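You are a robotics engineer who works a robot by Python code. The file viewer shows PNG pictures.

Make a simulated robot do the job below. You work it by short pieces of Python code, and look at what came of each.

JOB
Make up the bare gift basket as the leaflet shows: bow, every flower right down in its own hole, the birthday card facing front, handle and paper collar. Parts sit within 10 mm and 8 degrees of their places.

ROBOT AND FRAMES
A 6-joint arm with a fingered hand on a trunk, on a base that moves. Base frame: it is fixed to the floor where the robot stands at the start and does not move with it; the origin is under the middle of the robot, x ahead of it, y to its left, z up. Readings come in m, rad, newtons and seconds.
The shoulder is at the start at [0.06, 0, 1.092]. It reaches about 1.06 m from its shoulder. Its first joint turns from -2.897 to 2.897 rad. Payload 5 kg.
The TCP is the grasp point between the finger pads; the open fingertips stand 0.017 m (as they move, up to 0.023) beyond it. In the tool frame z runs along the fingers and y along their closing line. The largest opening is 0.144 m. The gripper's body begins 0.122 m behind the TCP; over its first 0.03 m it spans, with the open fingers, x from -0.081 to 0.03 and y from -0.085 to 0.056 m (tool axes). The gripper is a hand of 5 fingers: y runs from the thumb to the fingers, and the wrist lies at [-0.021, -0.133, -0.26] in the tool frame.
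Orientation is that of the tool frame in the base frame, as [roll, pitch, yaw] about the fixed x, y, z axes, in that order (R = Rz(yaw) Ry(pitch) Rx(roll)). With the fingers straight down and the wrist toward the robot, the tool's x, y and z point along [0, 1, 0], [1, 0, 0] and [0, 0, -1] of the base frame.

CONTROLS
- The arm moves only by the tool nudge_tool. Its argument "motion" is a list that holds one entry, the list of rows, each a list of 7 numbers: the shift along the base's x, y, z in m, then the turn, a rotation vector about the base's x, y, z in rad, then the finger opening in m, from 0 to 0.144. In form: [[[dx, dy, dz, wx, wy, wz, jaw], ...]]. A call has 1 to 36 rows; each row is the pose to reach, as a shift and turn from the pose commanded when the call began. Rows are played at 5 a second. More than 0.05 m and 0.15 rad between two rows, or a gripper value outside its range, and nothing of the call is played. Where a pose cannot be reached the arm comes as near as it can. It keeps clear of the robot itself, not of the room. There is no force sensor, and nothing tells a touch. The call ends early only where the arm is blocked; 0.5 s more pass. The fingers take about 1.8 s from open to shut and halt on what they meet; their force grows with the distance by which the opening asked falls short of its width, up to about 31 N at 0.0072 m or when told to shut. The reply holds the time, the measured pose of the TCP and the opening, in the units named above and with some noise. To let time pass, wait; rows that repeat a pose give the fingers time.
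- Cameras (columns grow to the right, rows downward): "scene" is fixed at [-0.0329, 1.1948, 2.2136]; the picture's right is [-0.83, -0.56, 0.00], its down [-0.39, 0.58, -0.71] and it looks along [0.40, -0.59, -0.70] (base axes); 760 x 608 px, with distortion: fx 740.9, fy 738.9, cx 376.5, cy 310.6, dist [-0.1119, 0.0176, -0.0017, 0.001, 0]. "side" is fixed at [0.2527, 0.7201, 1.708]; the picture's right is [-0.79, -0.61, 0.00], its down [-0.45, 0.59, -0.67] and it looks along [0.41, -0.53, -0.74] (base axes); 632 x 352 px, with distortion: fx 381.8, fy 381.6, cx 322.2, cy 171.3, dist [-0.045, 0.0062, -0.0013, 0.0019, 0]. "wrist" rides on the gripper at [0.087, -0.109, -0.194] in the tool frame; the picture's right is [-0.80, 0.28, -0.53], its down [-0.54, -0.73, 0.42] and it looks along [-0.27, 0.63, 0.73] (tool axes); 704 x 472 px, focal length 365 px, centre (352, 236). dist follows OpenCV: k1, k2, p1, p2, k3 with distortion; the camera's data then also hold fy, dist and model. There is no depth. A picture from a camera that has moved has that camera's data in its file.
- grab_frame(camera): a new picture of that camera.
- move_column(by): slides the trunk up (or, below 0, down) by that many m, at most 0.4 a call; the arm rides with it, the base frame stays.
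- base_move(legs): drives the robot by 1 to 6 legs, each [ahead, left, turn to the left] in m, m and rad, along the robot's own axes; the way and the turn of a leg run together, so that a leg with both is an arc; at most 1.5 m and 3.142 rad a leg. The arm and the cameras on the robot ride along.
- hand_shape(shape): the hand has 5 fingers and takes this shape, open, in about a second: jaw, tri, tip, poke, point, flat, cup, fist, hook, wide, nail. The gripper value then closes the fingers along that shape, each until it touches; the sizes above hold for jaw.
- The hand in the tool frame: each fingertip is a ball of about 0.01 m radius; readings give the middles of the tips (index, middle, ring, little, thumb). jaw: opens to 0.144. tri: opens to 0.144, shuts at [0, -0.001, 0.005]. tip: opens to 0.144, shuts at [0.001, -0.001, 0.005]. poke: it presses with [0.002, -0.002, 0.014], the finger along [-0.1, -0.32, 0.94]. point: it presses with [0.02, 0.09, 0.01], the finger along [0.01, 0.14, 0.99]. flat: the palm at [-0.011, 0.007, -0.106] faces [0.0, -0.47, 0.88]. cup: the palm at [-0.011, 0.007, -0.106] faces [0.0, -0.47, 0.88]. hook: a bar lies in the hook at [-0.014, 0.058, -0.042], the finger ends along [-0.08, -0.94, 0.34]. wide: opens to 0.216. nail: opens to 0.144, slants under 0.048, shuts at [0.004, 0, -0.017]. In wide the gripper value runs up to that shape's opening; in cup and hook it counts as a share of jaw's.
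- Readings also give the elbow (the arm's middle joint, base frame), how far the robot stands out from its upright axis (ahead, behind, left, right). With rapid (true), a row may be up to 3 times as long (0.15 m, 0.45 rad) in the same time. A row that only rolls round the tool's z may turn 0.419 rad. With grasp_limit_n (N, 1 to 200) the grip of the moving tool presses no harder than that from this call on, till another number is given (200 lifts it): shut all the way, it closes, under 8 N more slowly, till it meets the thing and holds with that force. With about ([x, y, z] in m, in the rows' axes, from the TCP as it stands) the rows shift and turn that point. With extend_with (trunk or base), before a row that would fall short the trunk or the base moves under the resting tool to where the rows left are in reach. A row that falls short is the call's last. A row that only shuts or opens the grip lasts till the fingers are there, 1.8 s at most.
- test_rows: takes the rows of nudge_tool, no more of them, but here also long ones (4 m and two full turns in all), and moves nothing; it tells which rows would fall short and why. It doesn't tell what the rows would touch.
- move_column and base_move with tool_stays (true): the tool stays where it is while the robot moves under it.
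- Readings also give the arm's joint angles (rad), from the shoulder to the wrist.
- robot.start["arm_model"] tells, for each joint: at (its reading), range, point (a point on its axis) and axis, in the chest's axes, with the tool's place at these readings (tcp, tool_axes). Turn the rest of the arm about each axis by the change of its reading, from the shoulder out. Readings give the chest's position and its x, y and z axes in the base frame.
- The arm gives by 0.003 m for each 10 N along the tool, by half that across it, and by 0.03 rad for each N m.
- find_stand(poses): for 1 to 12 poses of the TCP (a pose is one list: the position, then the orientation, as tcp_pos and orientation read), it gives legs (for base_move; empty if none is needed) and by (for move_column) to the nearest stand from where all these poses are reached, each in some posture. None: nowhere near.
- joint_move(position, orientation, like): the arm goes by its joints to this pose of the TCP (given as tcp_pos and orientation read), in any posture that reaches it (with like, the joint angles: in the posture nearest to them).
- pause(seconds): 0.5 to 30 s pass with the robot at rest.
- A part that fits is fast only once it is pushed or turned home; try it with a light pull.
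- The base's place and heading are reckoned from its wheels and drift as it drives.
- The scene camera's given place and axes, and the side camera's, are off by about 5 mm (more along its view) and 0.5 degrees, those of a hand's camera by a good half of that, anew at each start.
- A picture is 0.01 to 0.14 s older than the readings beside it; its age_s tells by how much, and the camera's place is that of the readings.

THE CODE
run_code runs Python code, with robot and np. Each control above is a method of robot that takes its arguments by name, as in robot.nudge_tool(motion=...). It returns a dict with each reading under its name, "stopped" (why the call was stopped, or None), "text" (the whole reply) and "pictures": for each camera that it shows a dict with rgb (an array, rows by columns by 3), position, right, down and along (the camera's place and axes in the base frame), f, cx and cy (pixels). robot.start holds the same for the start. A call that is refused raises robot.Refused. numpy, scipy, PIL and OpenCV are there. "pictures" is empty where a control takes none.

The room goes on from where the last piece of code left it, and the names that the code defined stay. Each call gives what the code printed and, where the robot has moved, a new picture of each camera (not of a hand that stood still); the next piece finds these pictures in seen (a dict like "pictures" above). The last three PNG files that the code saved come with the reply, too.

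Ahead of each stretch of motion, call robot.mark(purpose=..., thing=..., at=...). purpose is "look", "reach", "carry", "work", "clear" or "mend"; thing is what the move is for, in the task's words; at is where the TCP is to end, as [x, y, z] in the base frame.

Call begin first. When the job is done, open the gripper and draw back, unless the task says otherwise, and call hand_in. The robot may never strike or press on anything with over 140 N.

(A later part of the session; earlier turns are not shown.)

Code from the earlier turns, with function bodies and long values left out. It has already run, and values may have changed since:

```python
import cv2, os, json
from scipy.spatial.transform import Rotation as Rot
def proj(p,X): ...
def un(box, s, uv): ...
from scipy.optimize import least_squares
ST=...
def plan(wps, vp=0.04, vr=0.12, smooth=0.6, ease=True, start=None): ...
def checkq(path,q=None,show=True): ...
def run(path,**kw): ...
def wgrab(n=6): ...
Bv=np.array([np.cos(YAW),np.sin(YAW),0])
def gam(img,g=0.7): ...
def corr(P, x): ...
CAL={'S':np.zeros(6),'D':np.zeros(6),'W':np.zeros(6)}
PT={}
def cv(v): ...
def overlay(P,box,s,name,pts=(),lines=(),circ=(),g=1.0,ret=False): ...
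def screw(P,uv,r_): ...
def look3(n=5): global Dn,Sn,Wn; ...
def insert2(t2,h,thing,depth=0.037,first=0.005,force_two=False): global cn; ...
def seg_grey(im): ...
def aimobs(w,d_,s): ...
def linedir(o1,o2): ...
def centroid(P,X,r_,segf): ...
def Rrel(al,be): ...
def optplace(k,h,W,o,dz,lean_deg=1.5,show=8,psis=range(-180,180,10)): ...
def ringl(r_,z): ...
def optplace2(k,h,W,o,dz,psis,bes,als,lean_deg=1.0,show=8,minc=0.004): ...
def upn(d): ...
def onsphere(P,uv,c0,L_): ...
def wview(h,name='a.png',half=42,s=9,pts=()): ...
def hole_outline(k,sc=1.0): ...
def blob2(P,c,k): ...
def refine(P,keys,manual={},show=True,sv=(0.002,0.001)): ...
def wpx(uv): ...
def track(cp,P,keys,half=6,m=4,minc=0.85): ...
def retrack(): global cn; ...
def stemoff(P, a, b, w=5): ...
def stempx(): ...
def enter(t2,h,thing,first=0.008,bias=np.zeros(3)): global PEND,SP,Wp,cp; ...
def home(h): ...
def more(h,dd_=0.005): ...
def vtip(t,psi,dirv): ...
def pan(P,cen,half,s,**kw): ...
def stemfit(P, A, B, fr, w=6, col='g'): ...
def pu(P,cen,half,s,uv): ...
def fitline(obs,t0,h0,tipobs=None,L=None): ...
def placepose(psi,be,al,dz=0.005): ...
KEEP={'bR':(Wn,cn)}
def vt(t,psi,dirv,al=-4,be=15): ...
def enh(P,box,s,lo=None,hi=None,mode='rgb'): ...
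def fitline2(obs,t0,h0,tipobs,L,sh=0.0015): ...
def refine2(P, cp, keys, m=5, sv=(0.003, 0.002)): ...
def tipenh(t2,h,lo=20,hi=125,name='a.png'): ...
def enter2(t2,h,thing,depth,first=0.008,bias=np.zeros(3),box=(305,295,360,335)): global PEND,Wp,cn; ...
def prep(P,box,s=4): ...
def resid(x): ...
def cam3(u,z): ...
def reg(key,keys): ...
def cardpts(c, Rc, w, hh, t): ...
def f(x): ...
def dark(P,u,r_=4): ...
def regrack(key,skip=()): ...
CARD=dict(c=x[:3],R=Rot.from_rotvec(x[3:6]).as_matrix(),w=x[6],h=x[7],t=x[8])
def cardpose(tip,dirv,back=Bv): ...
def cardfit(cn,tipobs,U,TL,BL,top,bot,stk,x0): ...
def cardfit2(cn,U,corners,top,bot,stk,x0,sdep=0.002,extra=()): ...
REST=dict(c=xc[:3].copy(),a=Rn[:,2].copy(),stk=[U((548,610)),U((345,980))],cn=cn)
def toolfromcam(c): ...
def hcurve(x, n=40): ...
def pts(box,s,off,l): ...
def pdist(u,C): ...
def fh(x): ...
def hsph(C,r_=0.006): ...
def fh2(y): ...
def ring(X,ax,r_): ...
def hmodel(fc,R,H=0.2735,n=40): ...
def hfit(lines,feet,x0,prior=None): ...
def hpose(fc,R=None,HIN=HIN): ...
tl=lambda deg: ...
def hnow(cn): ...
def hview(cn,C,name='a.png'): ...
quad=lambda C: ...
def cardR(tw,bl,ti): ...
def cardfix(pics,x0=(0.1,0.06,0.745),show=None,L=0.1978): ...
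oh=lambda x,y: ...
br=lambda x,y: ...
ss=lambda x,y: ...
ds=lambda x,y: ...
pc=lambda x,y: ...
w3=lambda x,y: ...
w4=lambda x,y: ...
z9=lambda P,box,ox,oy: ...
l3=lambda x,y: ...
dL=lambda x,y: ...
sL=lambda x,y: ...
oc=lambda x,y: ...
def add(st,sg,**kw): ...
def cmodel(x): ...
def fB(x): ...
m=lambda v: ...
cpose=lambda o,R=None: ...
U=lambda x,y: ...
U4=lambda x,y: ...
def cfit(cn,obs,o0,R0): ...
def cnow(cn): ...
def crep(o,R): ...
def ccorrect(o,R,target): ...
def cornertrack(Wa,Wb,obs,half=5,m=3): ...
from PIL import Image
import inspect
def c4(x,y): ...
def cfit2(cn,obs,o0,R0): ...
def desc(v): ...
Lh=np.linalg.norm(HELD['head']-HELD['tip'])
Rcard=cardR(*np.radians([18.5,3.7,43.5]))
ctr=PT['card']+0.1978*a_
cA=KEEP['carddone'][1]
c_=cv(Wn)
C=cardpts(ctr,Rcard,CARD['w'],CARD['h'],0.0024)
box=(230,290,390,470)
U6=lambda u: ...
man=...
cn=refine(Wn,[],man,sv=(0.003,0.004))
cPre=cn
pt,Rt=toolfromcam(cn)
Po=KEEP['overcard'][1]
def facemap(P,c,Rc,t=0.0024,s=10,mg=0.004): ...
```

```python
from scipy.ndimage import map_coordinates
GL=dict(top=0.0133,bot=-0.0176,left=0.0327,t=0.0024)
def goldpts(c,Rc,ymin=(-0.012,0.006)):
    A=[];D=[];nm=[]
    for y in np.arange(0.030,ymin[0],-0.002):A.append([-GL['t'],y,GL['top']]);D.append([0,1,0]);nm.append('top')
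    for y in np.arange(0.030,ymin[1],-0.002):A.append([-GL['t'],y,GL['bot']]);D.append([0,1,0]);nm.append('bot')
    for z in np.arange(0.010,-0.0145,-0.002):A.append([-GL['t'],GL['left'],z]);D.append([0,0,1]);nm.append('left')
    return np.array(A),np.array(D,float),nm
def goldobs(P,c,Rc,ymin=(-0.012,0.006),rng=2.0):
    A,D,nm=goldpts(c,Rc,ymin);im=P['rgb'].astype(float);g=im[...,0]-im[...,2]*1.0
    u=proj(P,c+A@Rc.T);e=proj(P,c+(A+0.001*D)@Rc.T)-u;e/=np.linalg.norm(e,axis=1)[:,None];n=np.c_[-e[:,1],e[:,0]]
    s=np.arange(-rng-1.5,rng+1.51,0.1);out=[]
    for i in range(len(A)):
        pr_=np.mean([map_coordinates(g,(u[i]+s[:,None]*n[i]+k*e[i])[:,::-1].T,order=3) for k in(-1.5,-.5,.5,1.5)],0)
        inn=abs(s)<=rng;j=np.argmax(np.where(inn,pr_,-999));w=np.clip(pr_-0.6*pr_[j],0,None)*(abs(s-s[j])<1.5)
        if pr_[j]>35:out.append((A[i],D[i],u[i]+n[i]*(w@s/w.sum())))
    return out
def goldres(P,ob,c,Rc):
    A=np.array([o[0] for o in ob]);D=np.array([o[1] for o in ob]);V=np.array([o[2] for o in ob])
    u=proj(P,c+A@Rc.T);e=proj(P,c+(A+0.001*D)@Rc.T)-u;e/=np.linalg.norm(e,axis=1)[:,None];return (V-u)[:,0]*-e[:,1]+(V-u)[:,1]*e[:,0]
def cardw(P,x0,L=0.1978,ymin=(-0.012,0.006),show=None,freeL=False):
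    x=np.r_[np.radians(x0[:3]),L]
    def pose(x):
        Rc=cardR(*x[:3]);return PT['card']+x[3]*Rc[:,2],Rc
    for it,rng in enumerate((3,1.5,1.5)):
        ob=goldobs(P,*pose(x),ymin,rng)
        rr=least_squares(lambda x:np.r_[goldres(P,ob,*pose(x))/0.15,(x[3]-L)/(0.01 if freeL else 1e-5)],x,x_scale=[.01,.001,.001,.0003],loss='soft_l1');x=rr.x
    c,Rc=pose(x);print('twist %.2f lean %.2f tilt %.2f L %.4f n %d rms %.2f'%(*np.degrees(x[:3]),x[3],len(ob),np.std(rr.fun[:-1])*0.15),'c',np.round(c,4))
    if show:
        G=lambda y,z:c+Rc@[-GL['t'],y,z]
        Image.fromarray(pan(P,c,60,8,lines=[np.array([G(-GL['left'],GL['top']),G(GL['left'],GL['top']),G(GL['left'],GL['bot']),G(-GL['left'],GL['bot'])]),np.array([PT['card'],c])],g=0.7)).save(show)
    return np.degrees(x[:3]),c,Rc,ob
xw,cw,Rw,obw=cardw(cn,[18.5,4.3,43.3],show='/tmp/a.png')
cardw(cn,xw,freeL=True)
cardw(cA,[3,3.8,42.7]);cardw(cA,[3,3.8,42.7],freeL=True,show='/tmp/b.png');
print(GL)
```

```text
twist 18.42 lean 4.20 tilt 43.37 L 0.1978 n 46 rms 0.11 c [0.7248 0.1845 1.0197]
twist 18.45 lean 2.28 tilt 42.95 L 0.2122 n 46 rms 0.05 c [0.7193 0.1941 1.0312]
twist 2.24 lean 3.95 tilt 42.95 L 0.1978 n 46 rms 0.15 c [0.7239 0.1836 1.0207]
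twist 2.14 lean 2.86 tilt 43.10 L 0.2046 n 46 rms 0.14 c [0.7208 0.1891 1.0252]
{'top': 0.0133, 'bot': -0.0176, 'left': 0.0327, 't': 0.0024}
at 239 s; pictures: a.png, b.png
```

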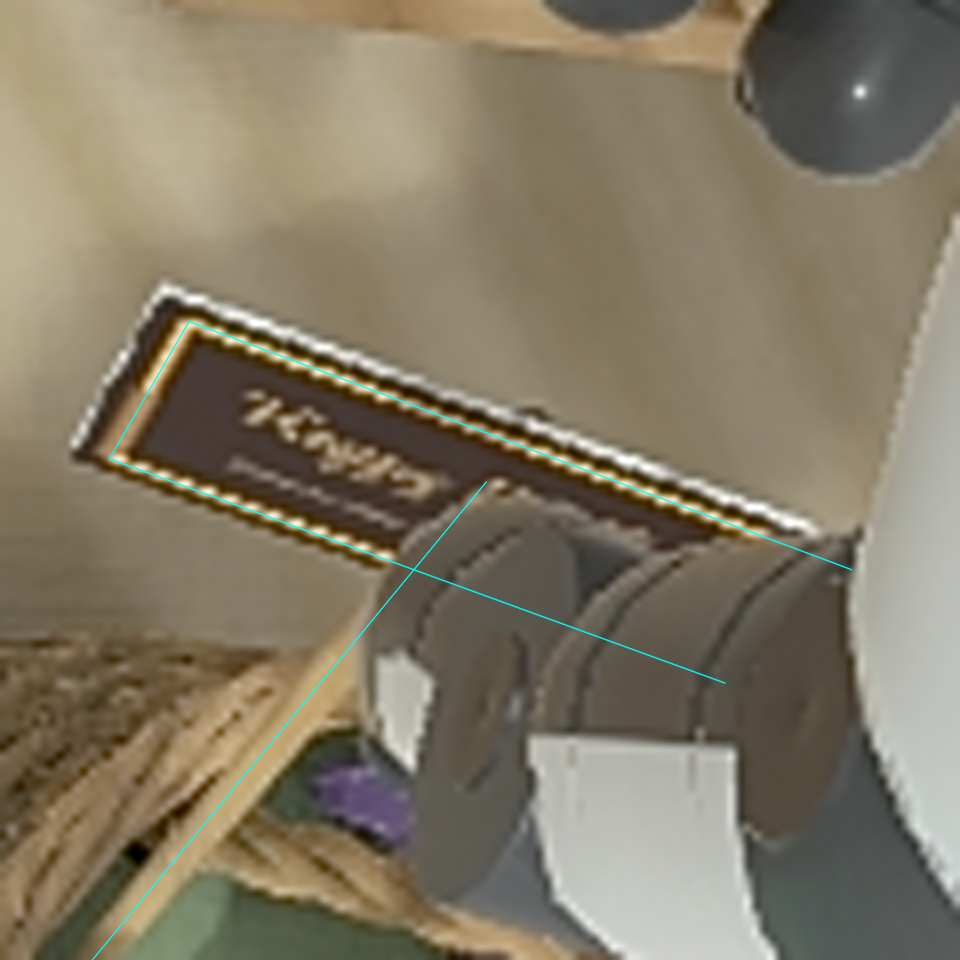

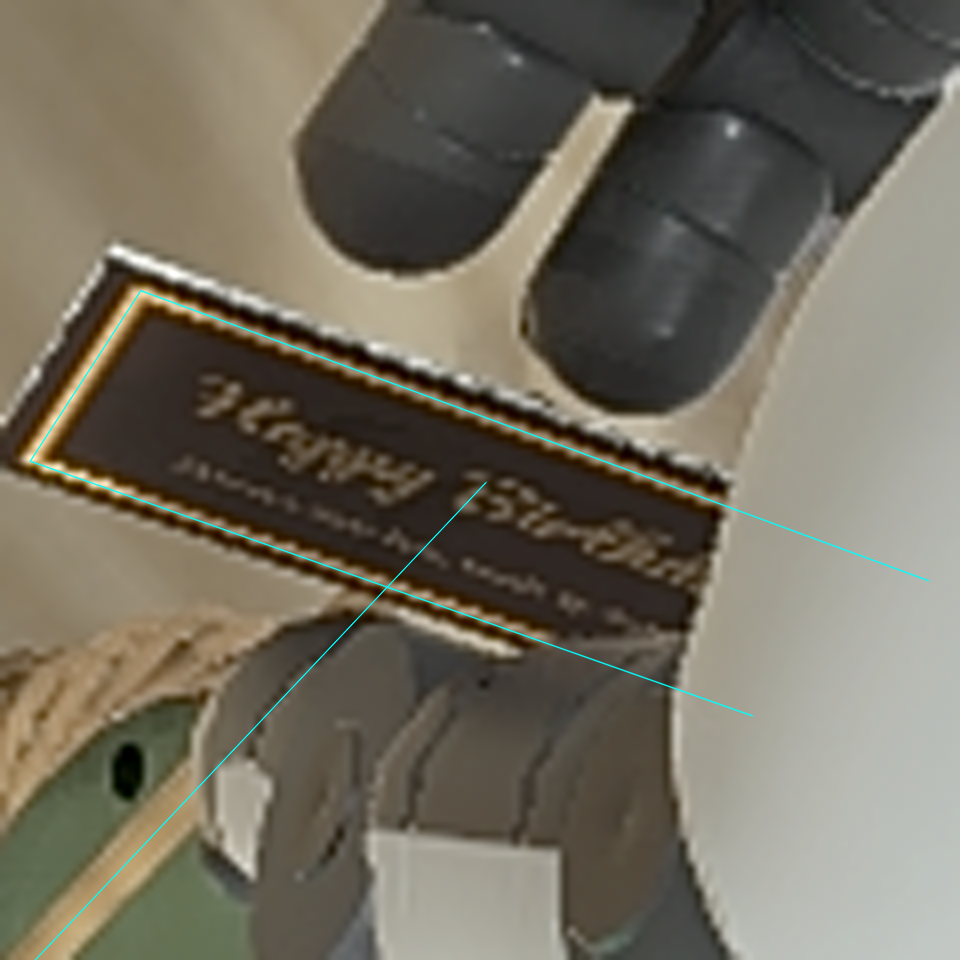

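```python
Ph=KEEP['handledone'][1]
cardw(Ph,[17.5,4.1,43.2],ymin=(-0.031,-0.031),show='/tmp/a.png');cardw(Ph,[17.5,4.1,43.2],ymin=(-0.031,-0.031),freeL=True)
Pr=REST['cn']
cardw(Pr,[18,3.8,43.5],show='/tmp/b.png');cardw(Pr,[18,3.8,43.5],freeL=True)
Pg_=KEEP['gripcard'][1]
Image.fromarray(cv2.resize(Pg_['rgb'][240:400,260:420],None,fx=6,fy=6,interpolation=cv2.INTER_CUBIC)).save('/tmp/c.png')
print(Pg_['tcp'],Pg_['cmd'])
```

```text
twist 10.87 lean 2.74 tilt 51.39 L 0.1978 n 75 rms 0.45 c [0.7209 0.204  0.9993]
Traceback (most recent call last):
  File "code198", line 2, in <module>
    cardw(Ph,[17.5,4.1,43.2],ymin=(-0.031,-0.031),show='/tmp/a.png');cardw(Ph,[17.5,4.1,43.2],ymin=(-0.031,-0.031),freeL=True)
    ~~~~~^^^^^^^^^^^^^^^^^^^^^^^^^^^^^^^^^^^^^^^^^^^^^^^^^^^^^^^^^^^
  File "code197", line 31, in cardw
    Image.fromarray(pan(P,c,60,8,lines=[np.array([G(-GL['left'],GL['top']),G(GL['left'],GL['top']),G(GL['left'],GL['bot']),G(-GL['left'],GL['bot'])]),np.array([PT['card'],c])],g=0.7)).save(show)
                    ~~~^^^^^^^^^^^^^^^^^^^^^^^^^^^^^^^^^^^^^^^^^^^^^^^^^^^^^^^^^^^^^^^^^^^^^^^^^^^^^^^^^^^^^^^^^^^^^^^^^^^^^^^^^^^^^^^^^^^^^^^^^^^^^^^^^^^^^^^^^^^^^^^^^^^^^^^^^^^^^^^
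  File "code99", line 10, in pan
    u=np.round(proj(P,cen)[0]).astype(int);return overlay(P,(u[0]-half,u[1]-half,u[0]+half,u[1]+half),s,'',ret=True,**kw)
                                                  ~~~~~~~^^^^^^^^^^^^^^^^^^^^^^^^^^^^^^^^^^^^^^^^^^^^^^^^^^^^^^^^^^^^^^^^
  File "code20", line 4, in overlay
    c=cv2.resize(im[y0:y1,x0:x1],None,fx=s,fy=s,interpolation=cv2.INTER_CUBIC)
cv2.error: OpenCV(4.12.0) /io/opencv/modules/imgproc/src/resize.cpp:4208: error: (-215:Assertion failed) !ssize.empty() in function 'resize'
at 239 s; pictures: none, as the robot has not moved
```

```python
def goldobs(P,c,Rc,ymin=(-0.012,0.006),rng=2.0):
    A,D,nm=goldpts(c,Rc,ymin);im=P['rgb'].astype(float);g=im[...,0]-im[...,2]*1.0
    u=proj(P,c+A@Rc.T);e=proj(P,c+(A+0.001*D)@Rc.T)-u;e/=np.linalg.norm(e,axis=1)[:,None];n=np.c_[-e[:,1],e[:,0]]
    s=np.arange(-rng-2,rng+2.01,0.1);out=[]
    for i in range(len(A)):
        pr_=np.mean([map_coordinates(g,(u[i]+s[:,None]*n[i]+k*e[i])[:,::-1].T,order=3) for k in(-1.5,-.5,.5,1.5)],0)
        rid=pr_-np.maximum(np.roll(pr_,17),np.roll(pr_,-17))
        inn=abs(s)<=rng;j=np.argmax(np.where(inn,rid,-999));w=np.clip(pr_-0.6*pr_[j],0,None)*(abs(s-s[j])<1.5)
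        if rid[j]>15:out.append((A[i],D[i],u[i]+n[i]*(w@s/w.sum())))
    return out
Rc0=cardR(*np.radians([17.5,4.1,43.2]));c0_=PT['card']+0.1978*Rc0[:,2]
G=lambda y,z:c0_+Rc0@[-GL['t'],y,z]
overlay(Ph,(10,170,150,270),8,'/tmp/a.png',lines=[np.array([G(-GL['left'],GL['top']),G(GL['left'],GL['top']),G(GL['left'],GL['bot']),G(-GL['left'],GL['bot'])]),np.array([PT['card'],c0_])],g=0.7)
cardw(Ph,[17.5,4.1,43.2],ymin=(-0.031,-0.031));cardw(Ph,[17.5,4.1,43.2],ymin=(-0.031,-0.031),freeL=True)
Pr=REST['cn']
cardw(Pr,[18,3.8,43.5],show='/tmp/b.png');cardw(Pr,[18,3.8,43.5],freeL=True)
cardw(cn,xw);cardw(cA,[3,3.8,42.7])
Pg_=KEEP['gripcard'][1]
Image.fromarray(cv2.resize(Pg_['rgb'][240:400,260:420],None,fx=6,fy=6,interpolation=cv2.INTER_CUBIC)).save('/tmp/c.png')
print(Pg_['tcp'],Pg_['cmd'])
```

```text
twist 17.72 lean 4.96 tilt 42.81 L 0.1978 n 60 rms 0.23 c [0.7274 0.1826 1.021 ]
twist 21.53 lean 9.08 tilt 40.80 L 0.1868 n 31 rms 0.15 c [0.7389 0.1671 1.0173]
twist 18.87 lean 3.89 tilt 43.26 L 0.1978 n 45 rms 0.14 c [0.7238 0.1844 1.0199]
twist 18.77 lean 3.34 tilt 43.22 L 0.2010 n 45 rms 0.13 c [0.7222 0.1867 1.0223]
twist 18.44 lean 4.20 tilt 43.37 L 0.1978 n 46 rms 0.10 c [0.7248 0.1845 1.0197]
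twist 2.24 lean 3.95 tilt 42.95 L 0.1978 n 46 rms 0.15 c [0.7239 0.1836 1.0207]
(array([0.7123, 0.2854, 1.0546]), array([[ 0.0272,  0.9926,  0.118 ],
       [ 0.9781, -0.0508,  0.202 ],
       [ 0.2065,  0.1099, -0.9723]])) (array([0.7129, 0.2866, 1.0533]), array([[ 0.0271,  0.9923,  0.1207],
       [ 0.9778, -0.0515,  0.2033],
       [ 0.2079,  0.1125, -0.9716]]))
at 239 s; pictures: a.png, b.png, c.png
```

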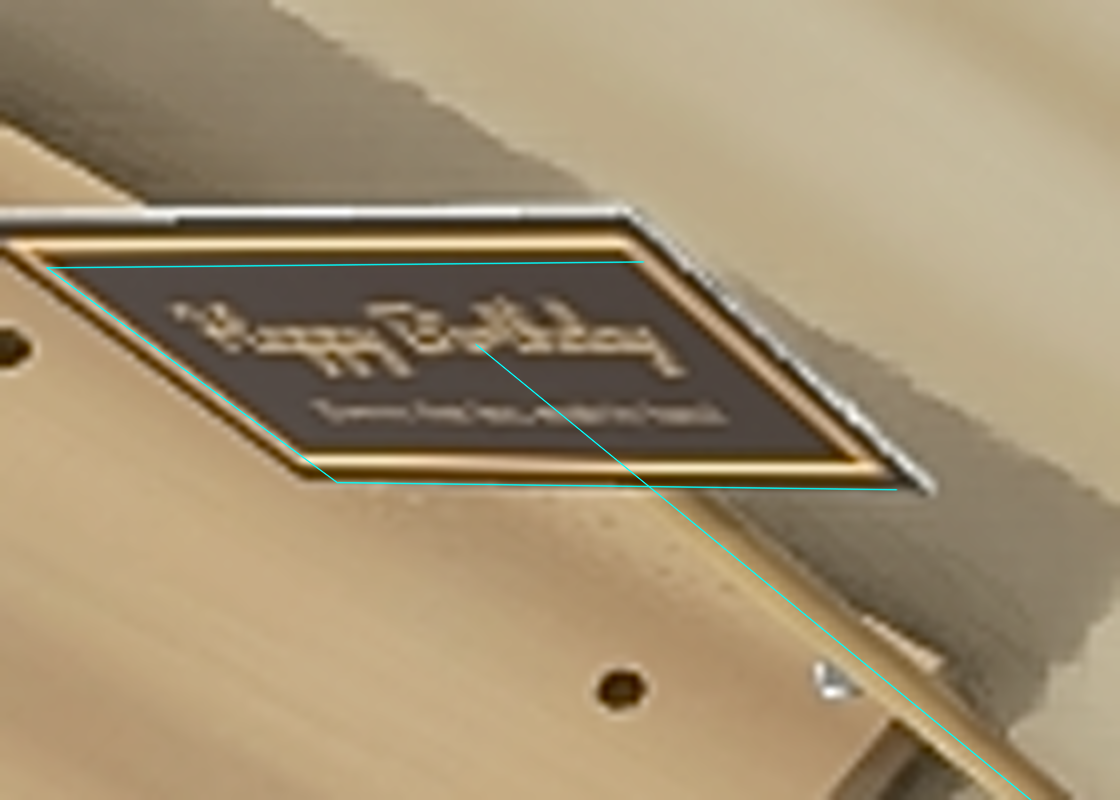

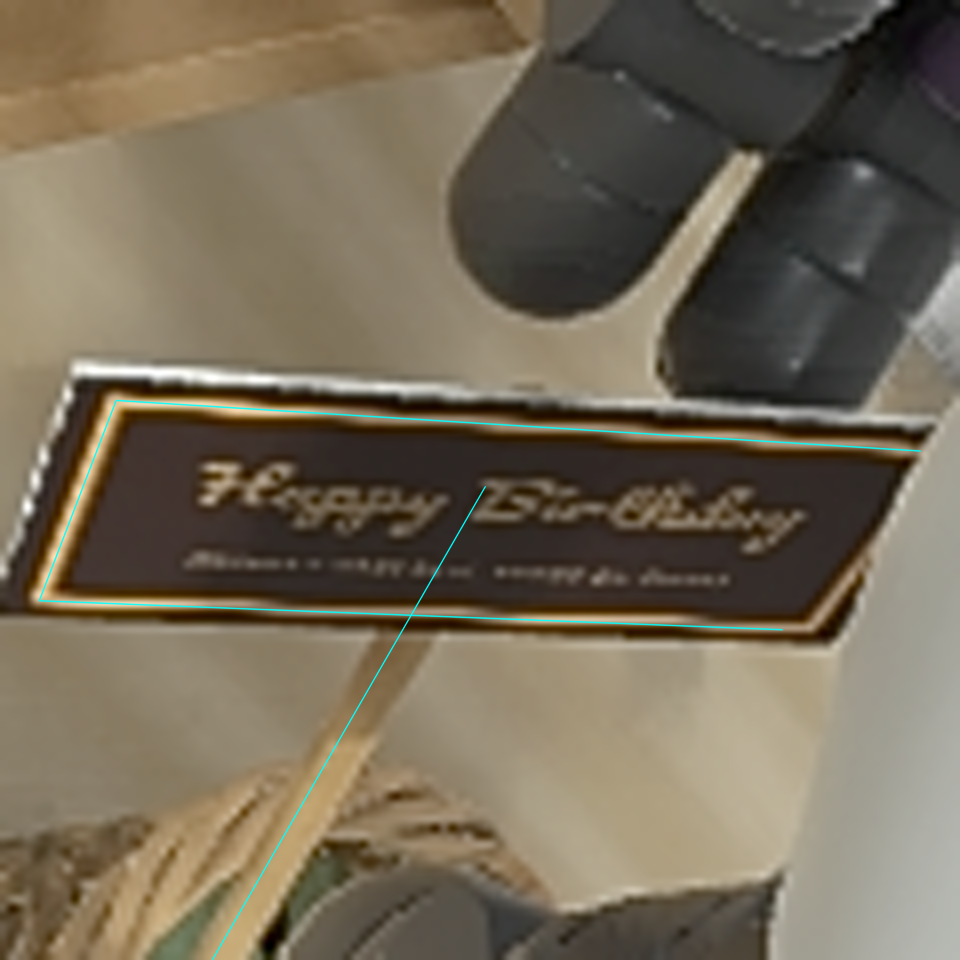

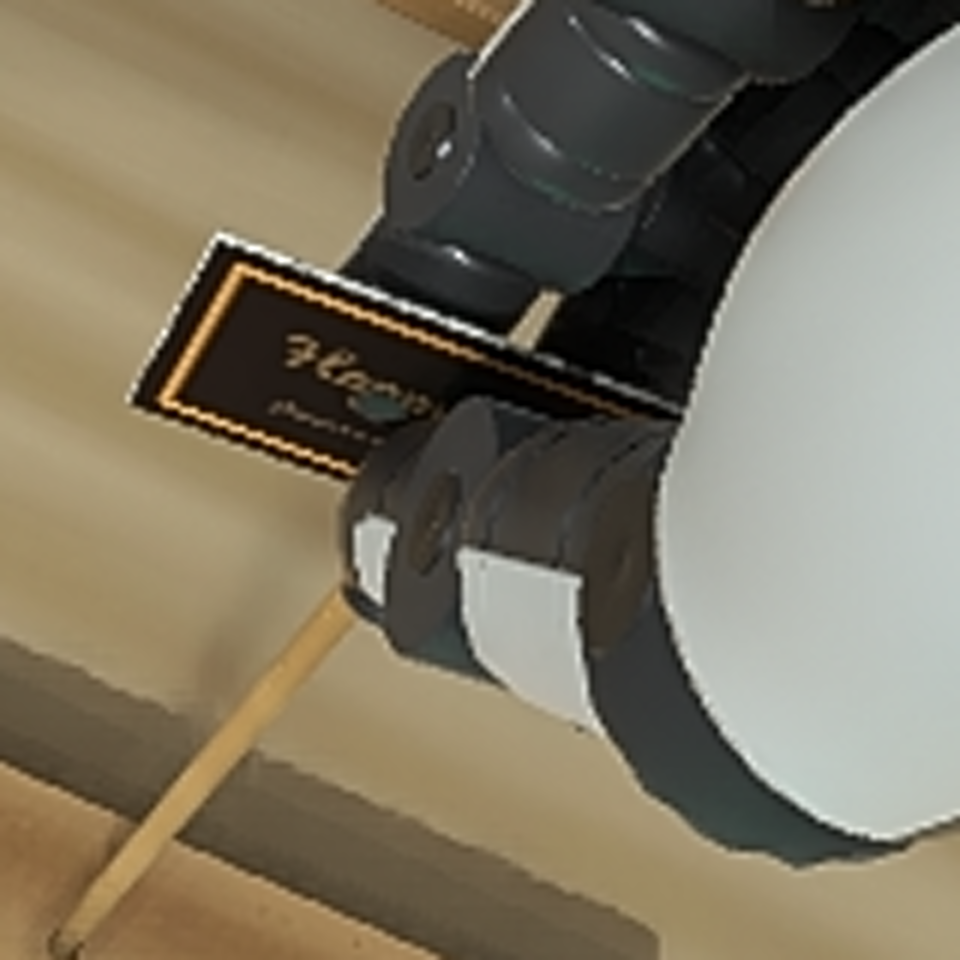

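```python
LG=0.201
xw,cw,Rw,obw=cardw(cn,[18.4,3.8,43.3],L=LG)
print('first rest',cardw(Pr,[18.8,3.4,43.2],L=LG)[0],'carddone',cardw(cA,[2.2,3.4,43],L=LG)[0])
X0=xw.copy();a_=Rw[:,2];ctr=PT['card']+0.1978*a_
pr,Rr_=cardpose(ctr-Lh*a_,a_,Rw[:,0]);pr=pr+0.0020*Rr_[:,1]
off=pt-ST['p'];dRo=Rt@ST['R'].T
pg=pr-off;Rg=dRo.T@Rr_
print(pg,np.round((pg-ST['p'])*1000,1),np.degrees(Rot.from_matrix(Rg@ST['R'].T).as_rotvec()))
robot.mark(purpose='mend',thing='birthday card',at=[float(x) for x in pg])
r=run(plan([(pg+0.025*a_,Rg,0.034,0.018),(pg,Rg,0.020,0.012)],smooth=0.5))
cp=cn;look3()
c_=cv(Wn)
def regcard(P,show=True):
    c_=cv(P);man={}
    for k in('rk_p2','cardB','rk_red','gerB','rk_g2'):
        u=proj(c_,PT[k])[0]+[-1.2,-1]
        if 8<u[0]<696 and 8<u[1]<464:man[k]=dark(P,u,6)
    for k in('rsBR','rsFR'):
        u=proj(c_,PT[k])[0]+[-1.2,-0.5]
        if 10<u[0]<694 and 10<u[1]<462:man[k]=screw(P,u,6)
    man.update(track(cPre,P,['pL','ger','gL'],half=4,m=4,minc=0.7))
    return refine(P,[],man,sv=(0.003,0.004),show=show)
cn=regcard(Wn);cG=cn
xg,cg_,Rg_,_=cardw(cn,X0,L=LG,show='/tmp/a.png')
pt,Rt=toolfromcam(cn);print('head in tool',np.round(Rt.T@(PT['card']+0.1978*Rg_[:,2]-pt)*1000,1))
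```

```text
twist 18.45 lean 3.75 tilt 43.26 L 0.2010 n 46 rms 0.08 c [0.7236 0.1867 1.0223]
twist 18.77 lean 3.33 tilt 43.22 L 0.2010 n 45 rms 0.13 c [0.7222 0.1868 1.0224]
twist 2.19 lean 3.43 tilt 43.02 L 0.2010 n 46 rms 0.14 c [0.7225 0.1862 1.0228]
first rest [18.7721  3.3345 43.2154] carddone [ 2.1935  3.4279 43.0204]
[0.7222 0.1898 1.0244] [ -1.7 -33.6 -38. ] [ 0.1957  0.1457 -0.1386]
t 240.6 stop None tcp [0.7236 0.1876 1.0229] err mm [ 1.4 -2.2 -1.5] rot deg [-0.28 -0.2   0.07] open 0.0269 q [-0.56  0.39  0.    1.77 -1.11  0.98  0.49]
refine [-2.9 -0.6 -0.4 -0.5  0.1  1.7] {'rk_p2': 0.6, 'cardB': 0.6, 'rk_red': 1.6, 'gerB': 0.1, 'rsBR': 0.4, 'rsFR': 0.4, 'pL': 0.2, 'ger': 0.2, 'gL': 0.2}
twist 18.21 lean 3.76 tilt 43.40 L 0.2010 n 46 rms 0.16 c [0.7237 0.187  1.0219]
head in tool [-0.8 -1.6  3. ]
at 241 s; pictures: scene, wrist, side, a.png
```

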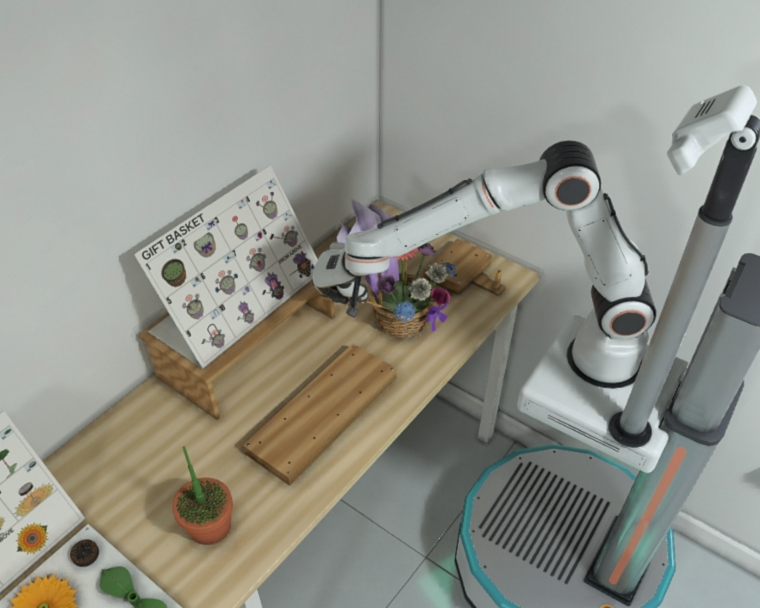

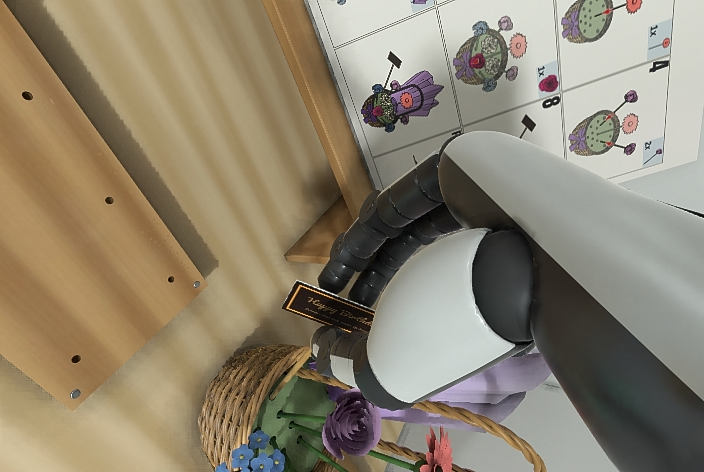

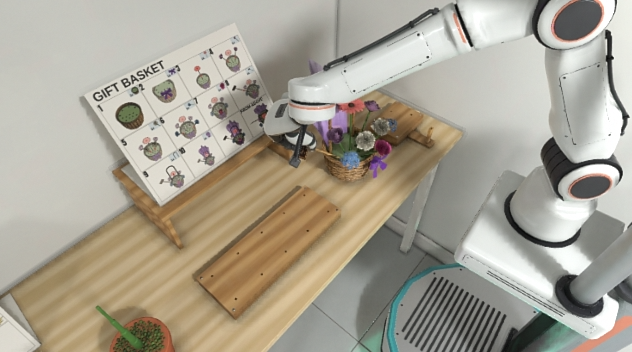

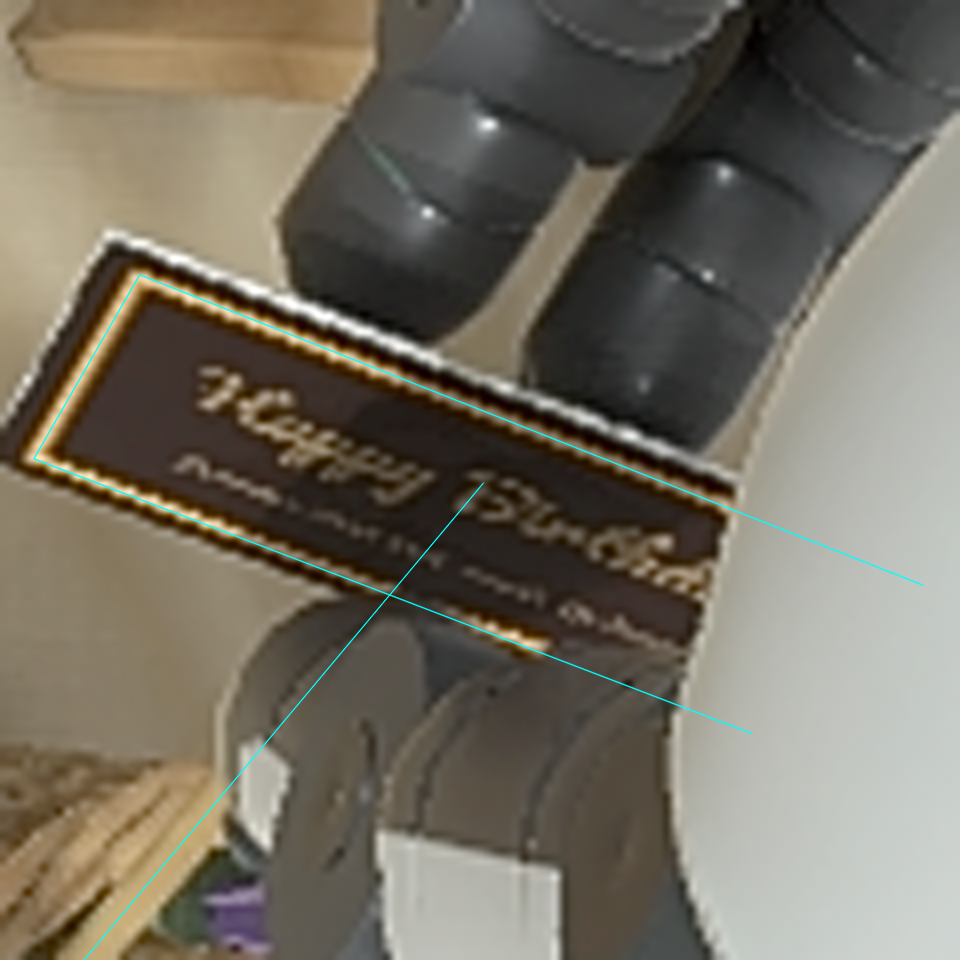

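```python
robot.mark(purpose='mend',thing='birthday card',at=[float(x) for x in ST['p']])
r=run([(ST['p'],ST['R'],0.0)],grasp_limit_n=7)
look3();cn=regcard(Wn);cG2=cn
xg2,cg2,Rg2,_=cardw(cn,xg,L=LG,show='/tmp/a.png',ymin=(0.004,0.010))
pt,Rt=toolfromcam(cn);print('head in tool',np.round(Rt.T@(PT['card']+0.1978*Rg2[:,2]-pt)*1000,1))
```

```text
t 242.3 stop None tcp [0.7236 0.1876 1.023 ] err mm [ 1.4 -2.2 -1.4] rot deg [-0.28 -0.2   0.07] open 0.0 q [-0.56  0.39  0.    1.77 -1.11  0.98  0.49]
refine [-2.1 -1.  -0.  -0.6 -0.1  1.6] {'rk_p2': 0.6, 'cardB': 0.7, 'rk_red': 1.5, 'gerB': 0.1, 'rsBR': 0.3, 'rsFR': 0.4, 'pL': 0.1, 'ger': 0.4, 'gL': 0.3}
twist 17.63 lean 3.74 tilt 43.32 L 0.2010 n 36 rms 0.14 c [0.7236 0.1868 1.0221]
head in tool [-1.  -1.6  3.1]
at 242 s; pictures: scene, wrist, side, a.png
```

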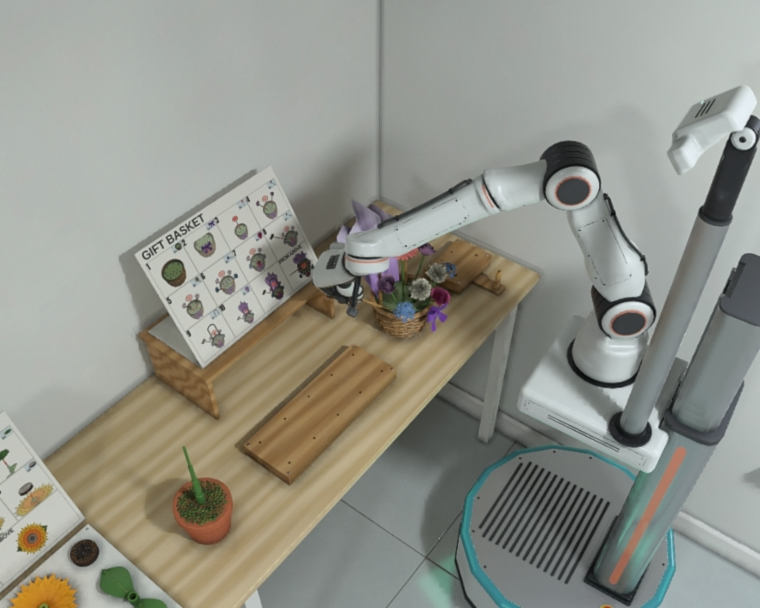

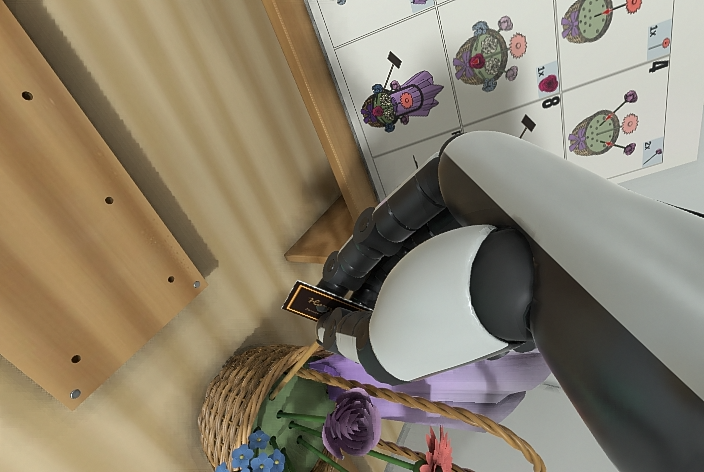

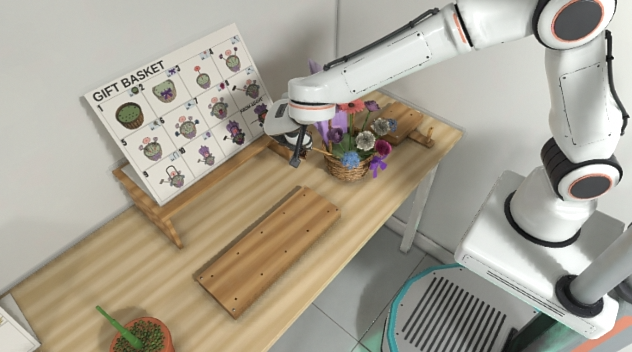

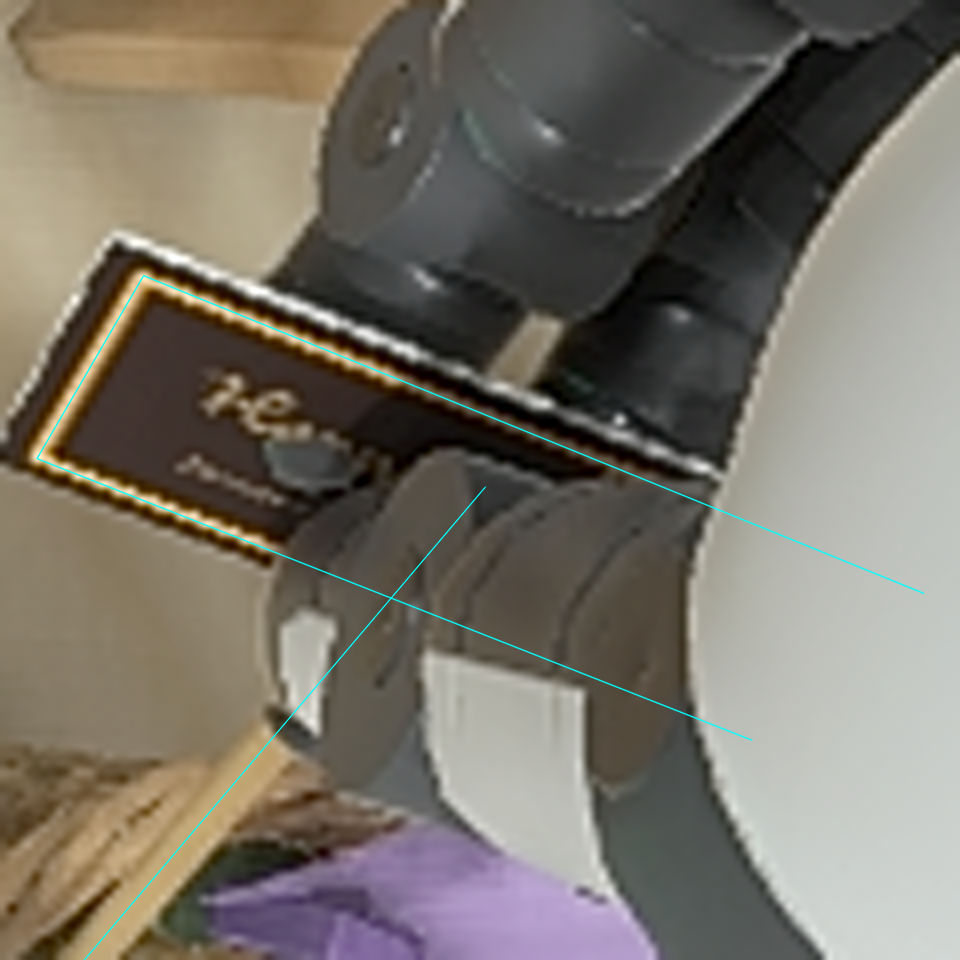

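```python
def turnabout(deg,n,shift=np.zeros(3),ax=None):
    pt,Rt=toolfromcam(cn);hd=PT['card']+0.1978*AX
    lever=pt-hd;out=[]
    for s in np.linspace(0,1,n+1)[1:]:
        s=0.5-0.5*np.cos(np.pi*s);dR=Rot.from_rotvec(np.radians(deg)*s*AX).as_matrix()
        out.append((ST['p']+(dR@lever-lever)+shift*s,dR@ST['R'],ST['o']))
    return out
AX=Rg2[:,2]
path=turnabout(-17.6,8)
checkq(path)
robot.mark(purpose='mend',thing='birthday card',at=[float(x) for x in path[-1][0]])
r=run(path)
look3()
cn=regcard(Wn);cG3=cn
xg3,cg3,Rg3,_=cardw(cn,[0,3.74,43.3],L=LG,show='/tmp/a.png',ymin=(0.004,0.010))
pt,Rt=toolfromcam(cn);print('head in tool',np.round(Rt.T@(PT['card']+0.1978*Rg3[:,2]-pt)*1000,1))
```

```text
n 8 maxerr 0.0000 maxstep 0.08 min|q5| 0.98 end [-0.64  0.43  0.    1.79 -1.38  1.16  0.89]
t 244.3 stop None tcp [0.7239 0.1883 1.0238] err mm [ 1.5 -1.2 -0.9] rot deg [-0.12 -0.11 -0.15] open 0.0 q [-0.64  0.43  0.    1.79 -1.39  1.17  0.9 ]
refine [-0.3  1.5 -3.4  0.3  0.2 -0.7] {'rk_p2': 0.5, 'cardB': 0.4, 'rk_red': 0.8, 'rsBR': 0.1, 'pL': 1.0, 'ger': 1.5, 'gL': 0.2}
twist 0.45 lean 3.89 tilt 43.07 L 0.2010 n 35 rms 0.05 c [0.7241 0.1861 1.0227]
head in tool [-2.2  0.7  5.5]
at 244 s; pictures: scene, wrist, side, a.png
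```

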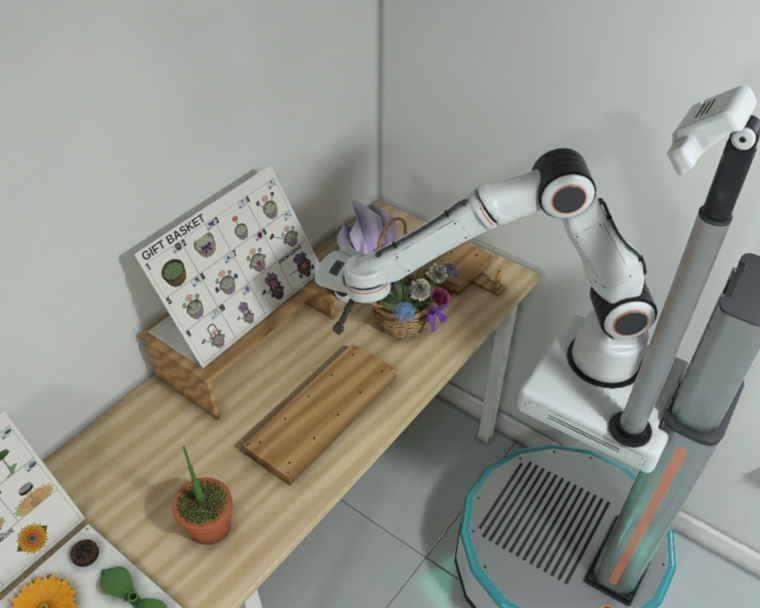

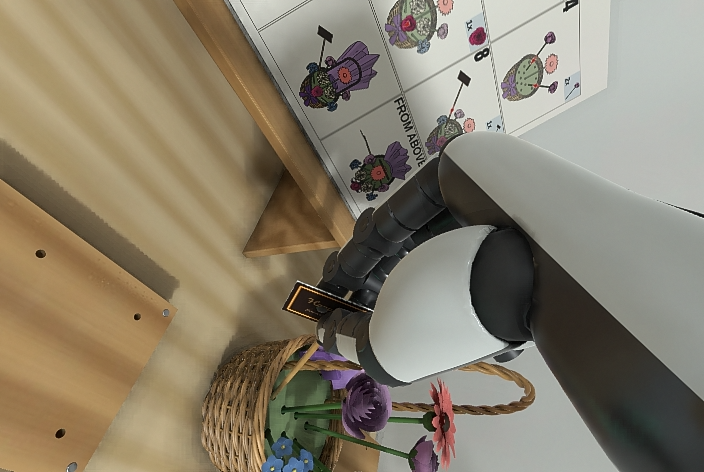

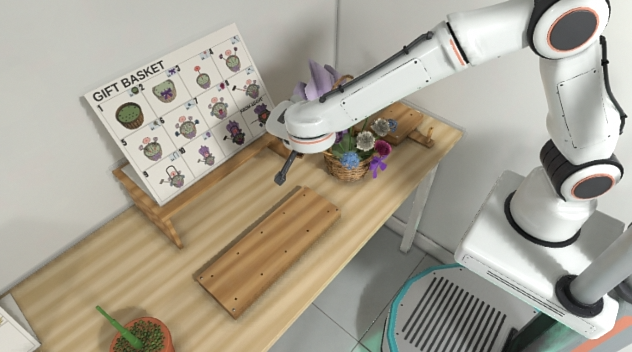

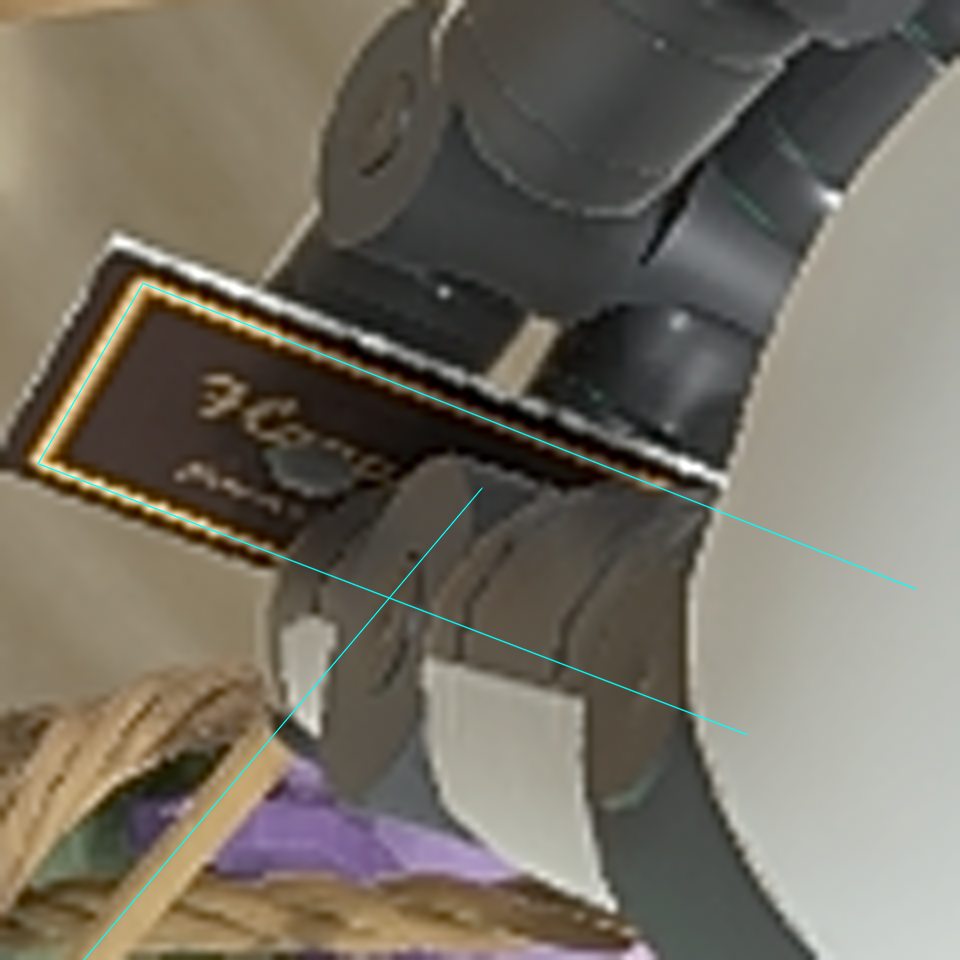

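```python
def camR(c):return np.c_[c['right'],c['down'],c['along']]
def toang(c):
    v=c-PT['card'];Ln=np.linalg.norm(v);v=v/Ln;return np.round([np.degrees(np.arcsin(v@Bv)),np.degrees(np.arccos(v[2])),Ln*1000],2)
pc_=camR(cG2).T@(cg2-cG2['position'])
e2=np.array([-2.1,-1.,0,-0.6,-0.1,1.6])/1000
for nm,cc in(('kin+same corr',corr(Wn,CAL['W']+e2)),('registered',cG3)):
    print(nm,toang(cc['position']+camR(cc)@pc_))
print('before',toang(cg2))
# register against the earlier like view
tk=track(cA,Wn,['rk_p2','rk_red','rsBR','pL','ger','cardB','card','gL','shelf'],half=5,m=5,minc=0.75);print(tk)
cB=refine(Wn,[],tk,sv=(0.003,0.004));print(toang(cB['position']+camR(cB)@pc_));cardw(cB,[0,3.74,43.3],L=LG,ymin=(0.004,0.010))
tk=track(Pr,Wn,['rk_p2','rk_red','rsBR','pL','ger','cardB','card','gL','shelf'],half=5,m=5,minc=0.75);print(tk)
cB2=refine(Wn,[],tk,sv=(0.003,0.004));print(toang(cB2['position']+camR(cB2)@pc_));cardw(cB2,[0,3.74,43.3],L=LG,ymin=(0.004,0.010));
print(cv(Wn)['position']-cB['position'],cv(Wn)['position']-cG3['position'])
Image.fromarray(np.hstack([pan(c,PT['card']+0.02*AX,28,12,g=0.7,lines=[np.array([PT['card'],cg2])]) for c in (cG2,cG3)])).save('/tmp/a.png')
```

```text
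kin+same corr [  4.12  43.22 202.09]
registered [  3.52  43.15 203.47]
before [  3.74  43.32 201.  ]
{'rk_p2': array([136.2735, 317.2532]), 'rk_red': array([ 57.4975, 434.0652]), 'rsBR': array([165.7216, 312.6167]), 'pL': array([282.8658, 409.589 ]), 'ger': array([295.7896, 414.6898]), 'cardB': array([ 39.9556, 252.58  ]), 'card': array([271.8207, 395.7019]), 'gL': array([282.3259, 435.436 ])}
refine [-0.9 -0.7  3.7 -1.7 -0.4  0.4] {'rk_p2': 0.0, 'rk_red': 0.1, 'rsBR': 0.3, 'pL': 0.0, 'ger': 0.3, 'cardB': 0.1, 'card': 0.4, 'gL': 0.2}
[  3.84  43.5  202.63]
twist 0.34 lean 4.03 tilt 43.41 L 0.2010 n 35 rms 0.14 c [0.7246 0.1869 1.0219]
{'rk_p2': array([136.2735, 317.0032]), 'rk_red': array([ 57.9975, 433.8152]), 'rsBR': array([165.2216, 312.3667]), 'pL': array([282.6158, 409.339 ]), 'ger': array([295.5396, 414.9398]), 'cardB': array([ 39.7056, 253.33  ])}
refine [-0.9  0.2  0.8 -0.6 -0.2 -0.3] {'rk_p2': 0.3, 'rk_red': 0.3, 'rsBR': 0.4, 'pL': 0.2, 'ger': 0.6, 'cardB': 0.2}
[  3.7   43.3  203.29]
twist 0.42 lean 4.02 tilt 43.22 L 0.2010 n 35 rms 0.10 c [0.7246 0.1864 1.0224]
[-0.0003 -0.0007  0.0016] [ 0.0006 -0.0002 -0.0006]
at 244 s; pictures: a.png
```

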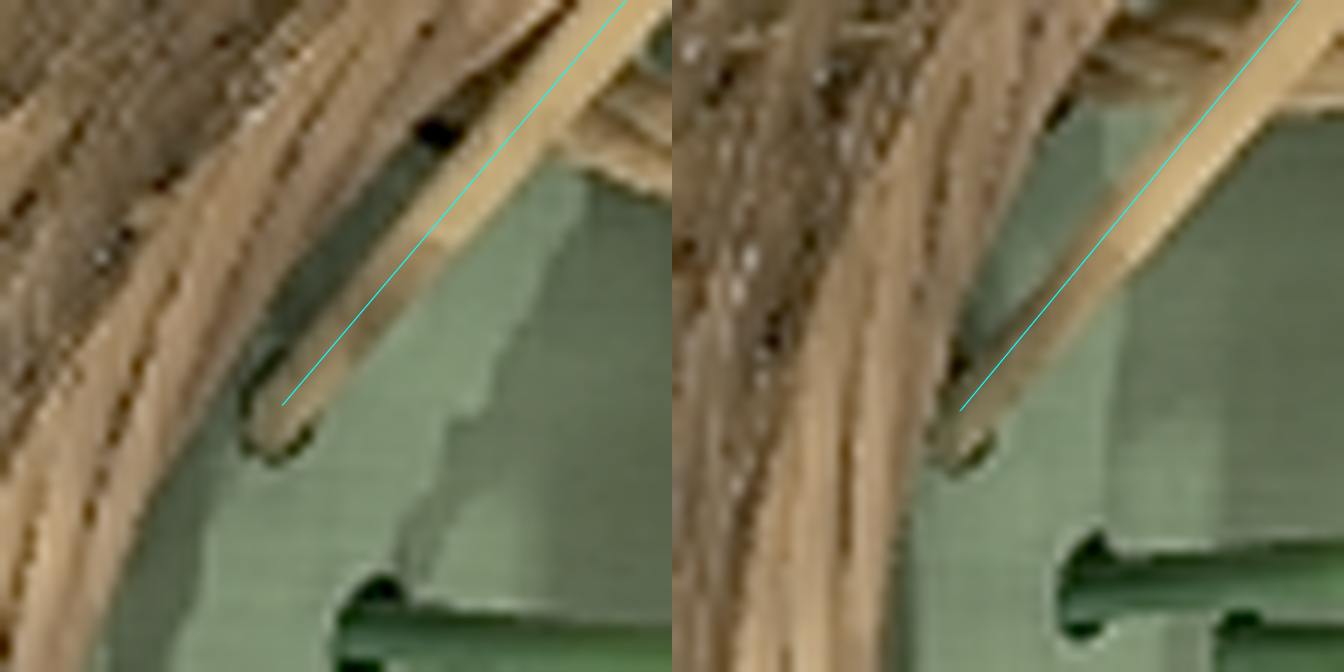

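```python
lv=np.cross(AX,Bv);lv/=np.linalg.norm(lv);print(lv)
pm0=ST['pm'].copy()
ps=ST['p']-0.0015*AX+0.0007*lv
robot.mark(purpose='mend',thing='birthday card',at=[float(x) for x in ps])
r=run([(ps,ST['R'],0.0)])
print(np.round((ST['pm']-pm0)@np.c_[Bv,lv,AX]*1000,1))
W_=wgrab(5)
KS=['rk_p2','rk_red','rsBR','pL','ger','cardB','gL']
def meas(P,x0,ymin=(0.004,0.010)):
    c=refine(P,[],track(cB2,P,KS,half=5,m=5,minc=0.75),sv=(0.003,0.004),show=False)
    return cardw(c,x0,L=LG,ymin=ymin)[0],c
x_,c_=meas(W_,[0.4,4,43.2]);print(toang(c_['position']+camR(c_)@pc_))
```

```text
[ 0.0408  0.7279 -0.6845]
t 244.8 stop None tcp [0.724  0.1879 1.0236] err mm [ 1.8 -1.1  0.5] rot deg [-0.12 -0.11 -0.04] open 0.0 q [-0.64  0.43  0.    1.79 -1.39  1.16  0.9 ]
[ 0.1 -0.2 -0.4]
twist 0.41 lean 4.08 tilt 43.15 L 0.2010 n 36 rms 0.11 c [0.7247 0.1862 1.0225]
[  3.77  43.23 202.92]
at 245 s; pictures: scene, wrist, side
```

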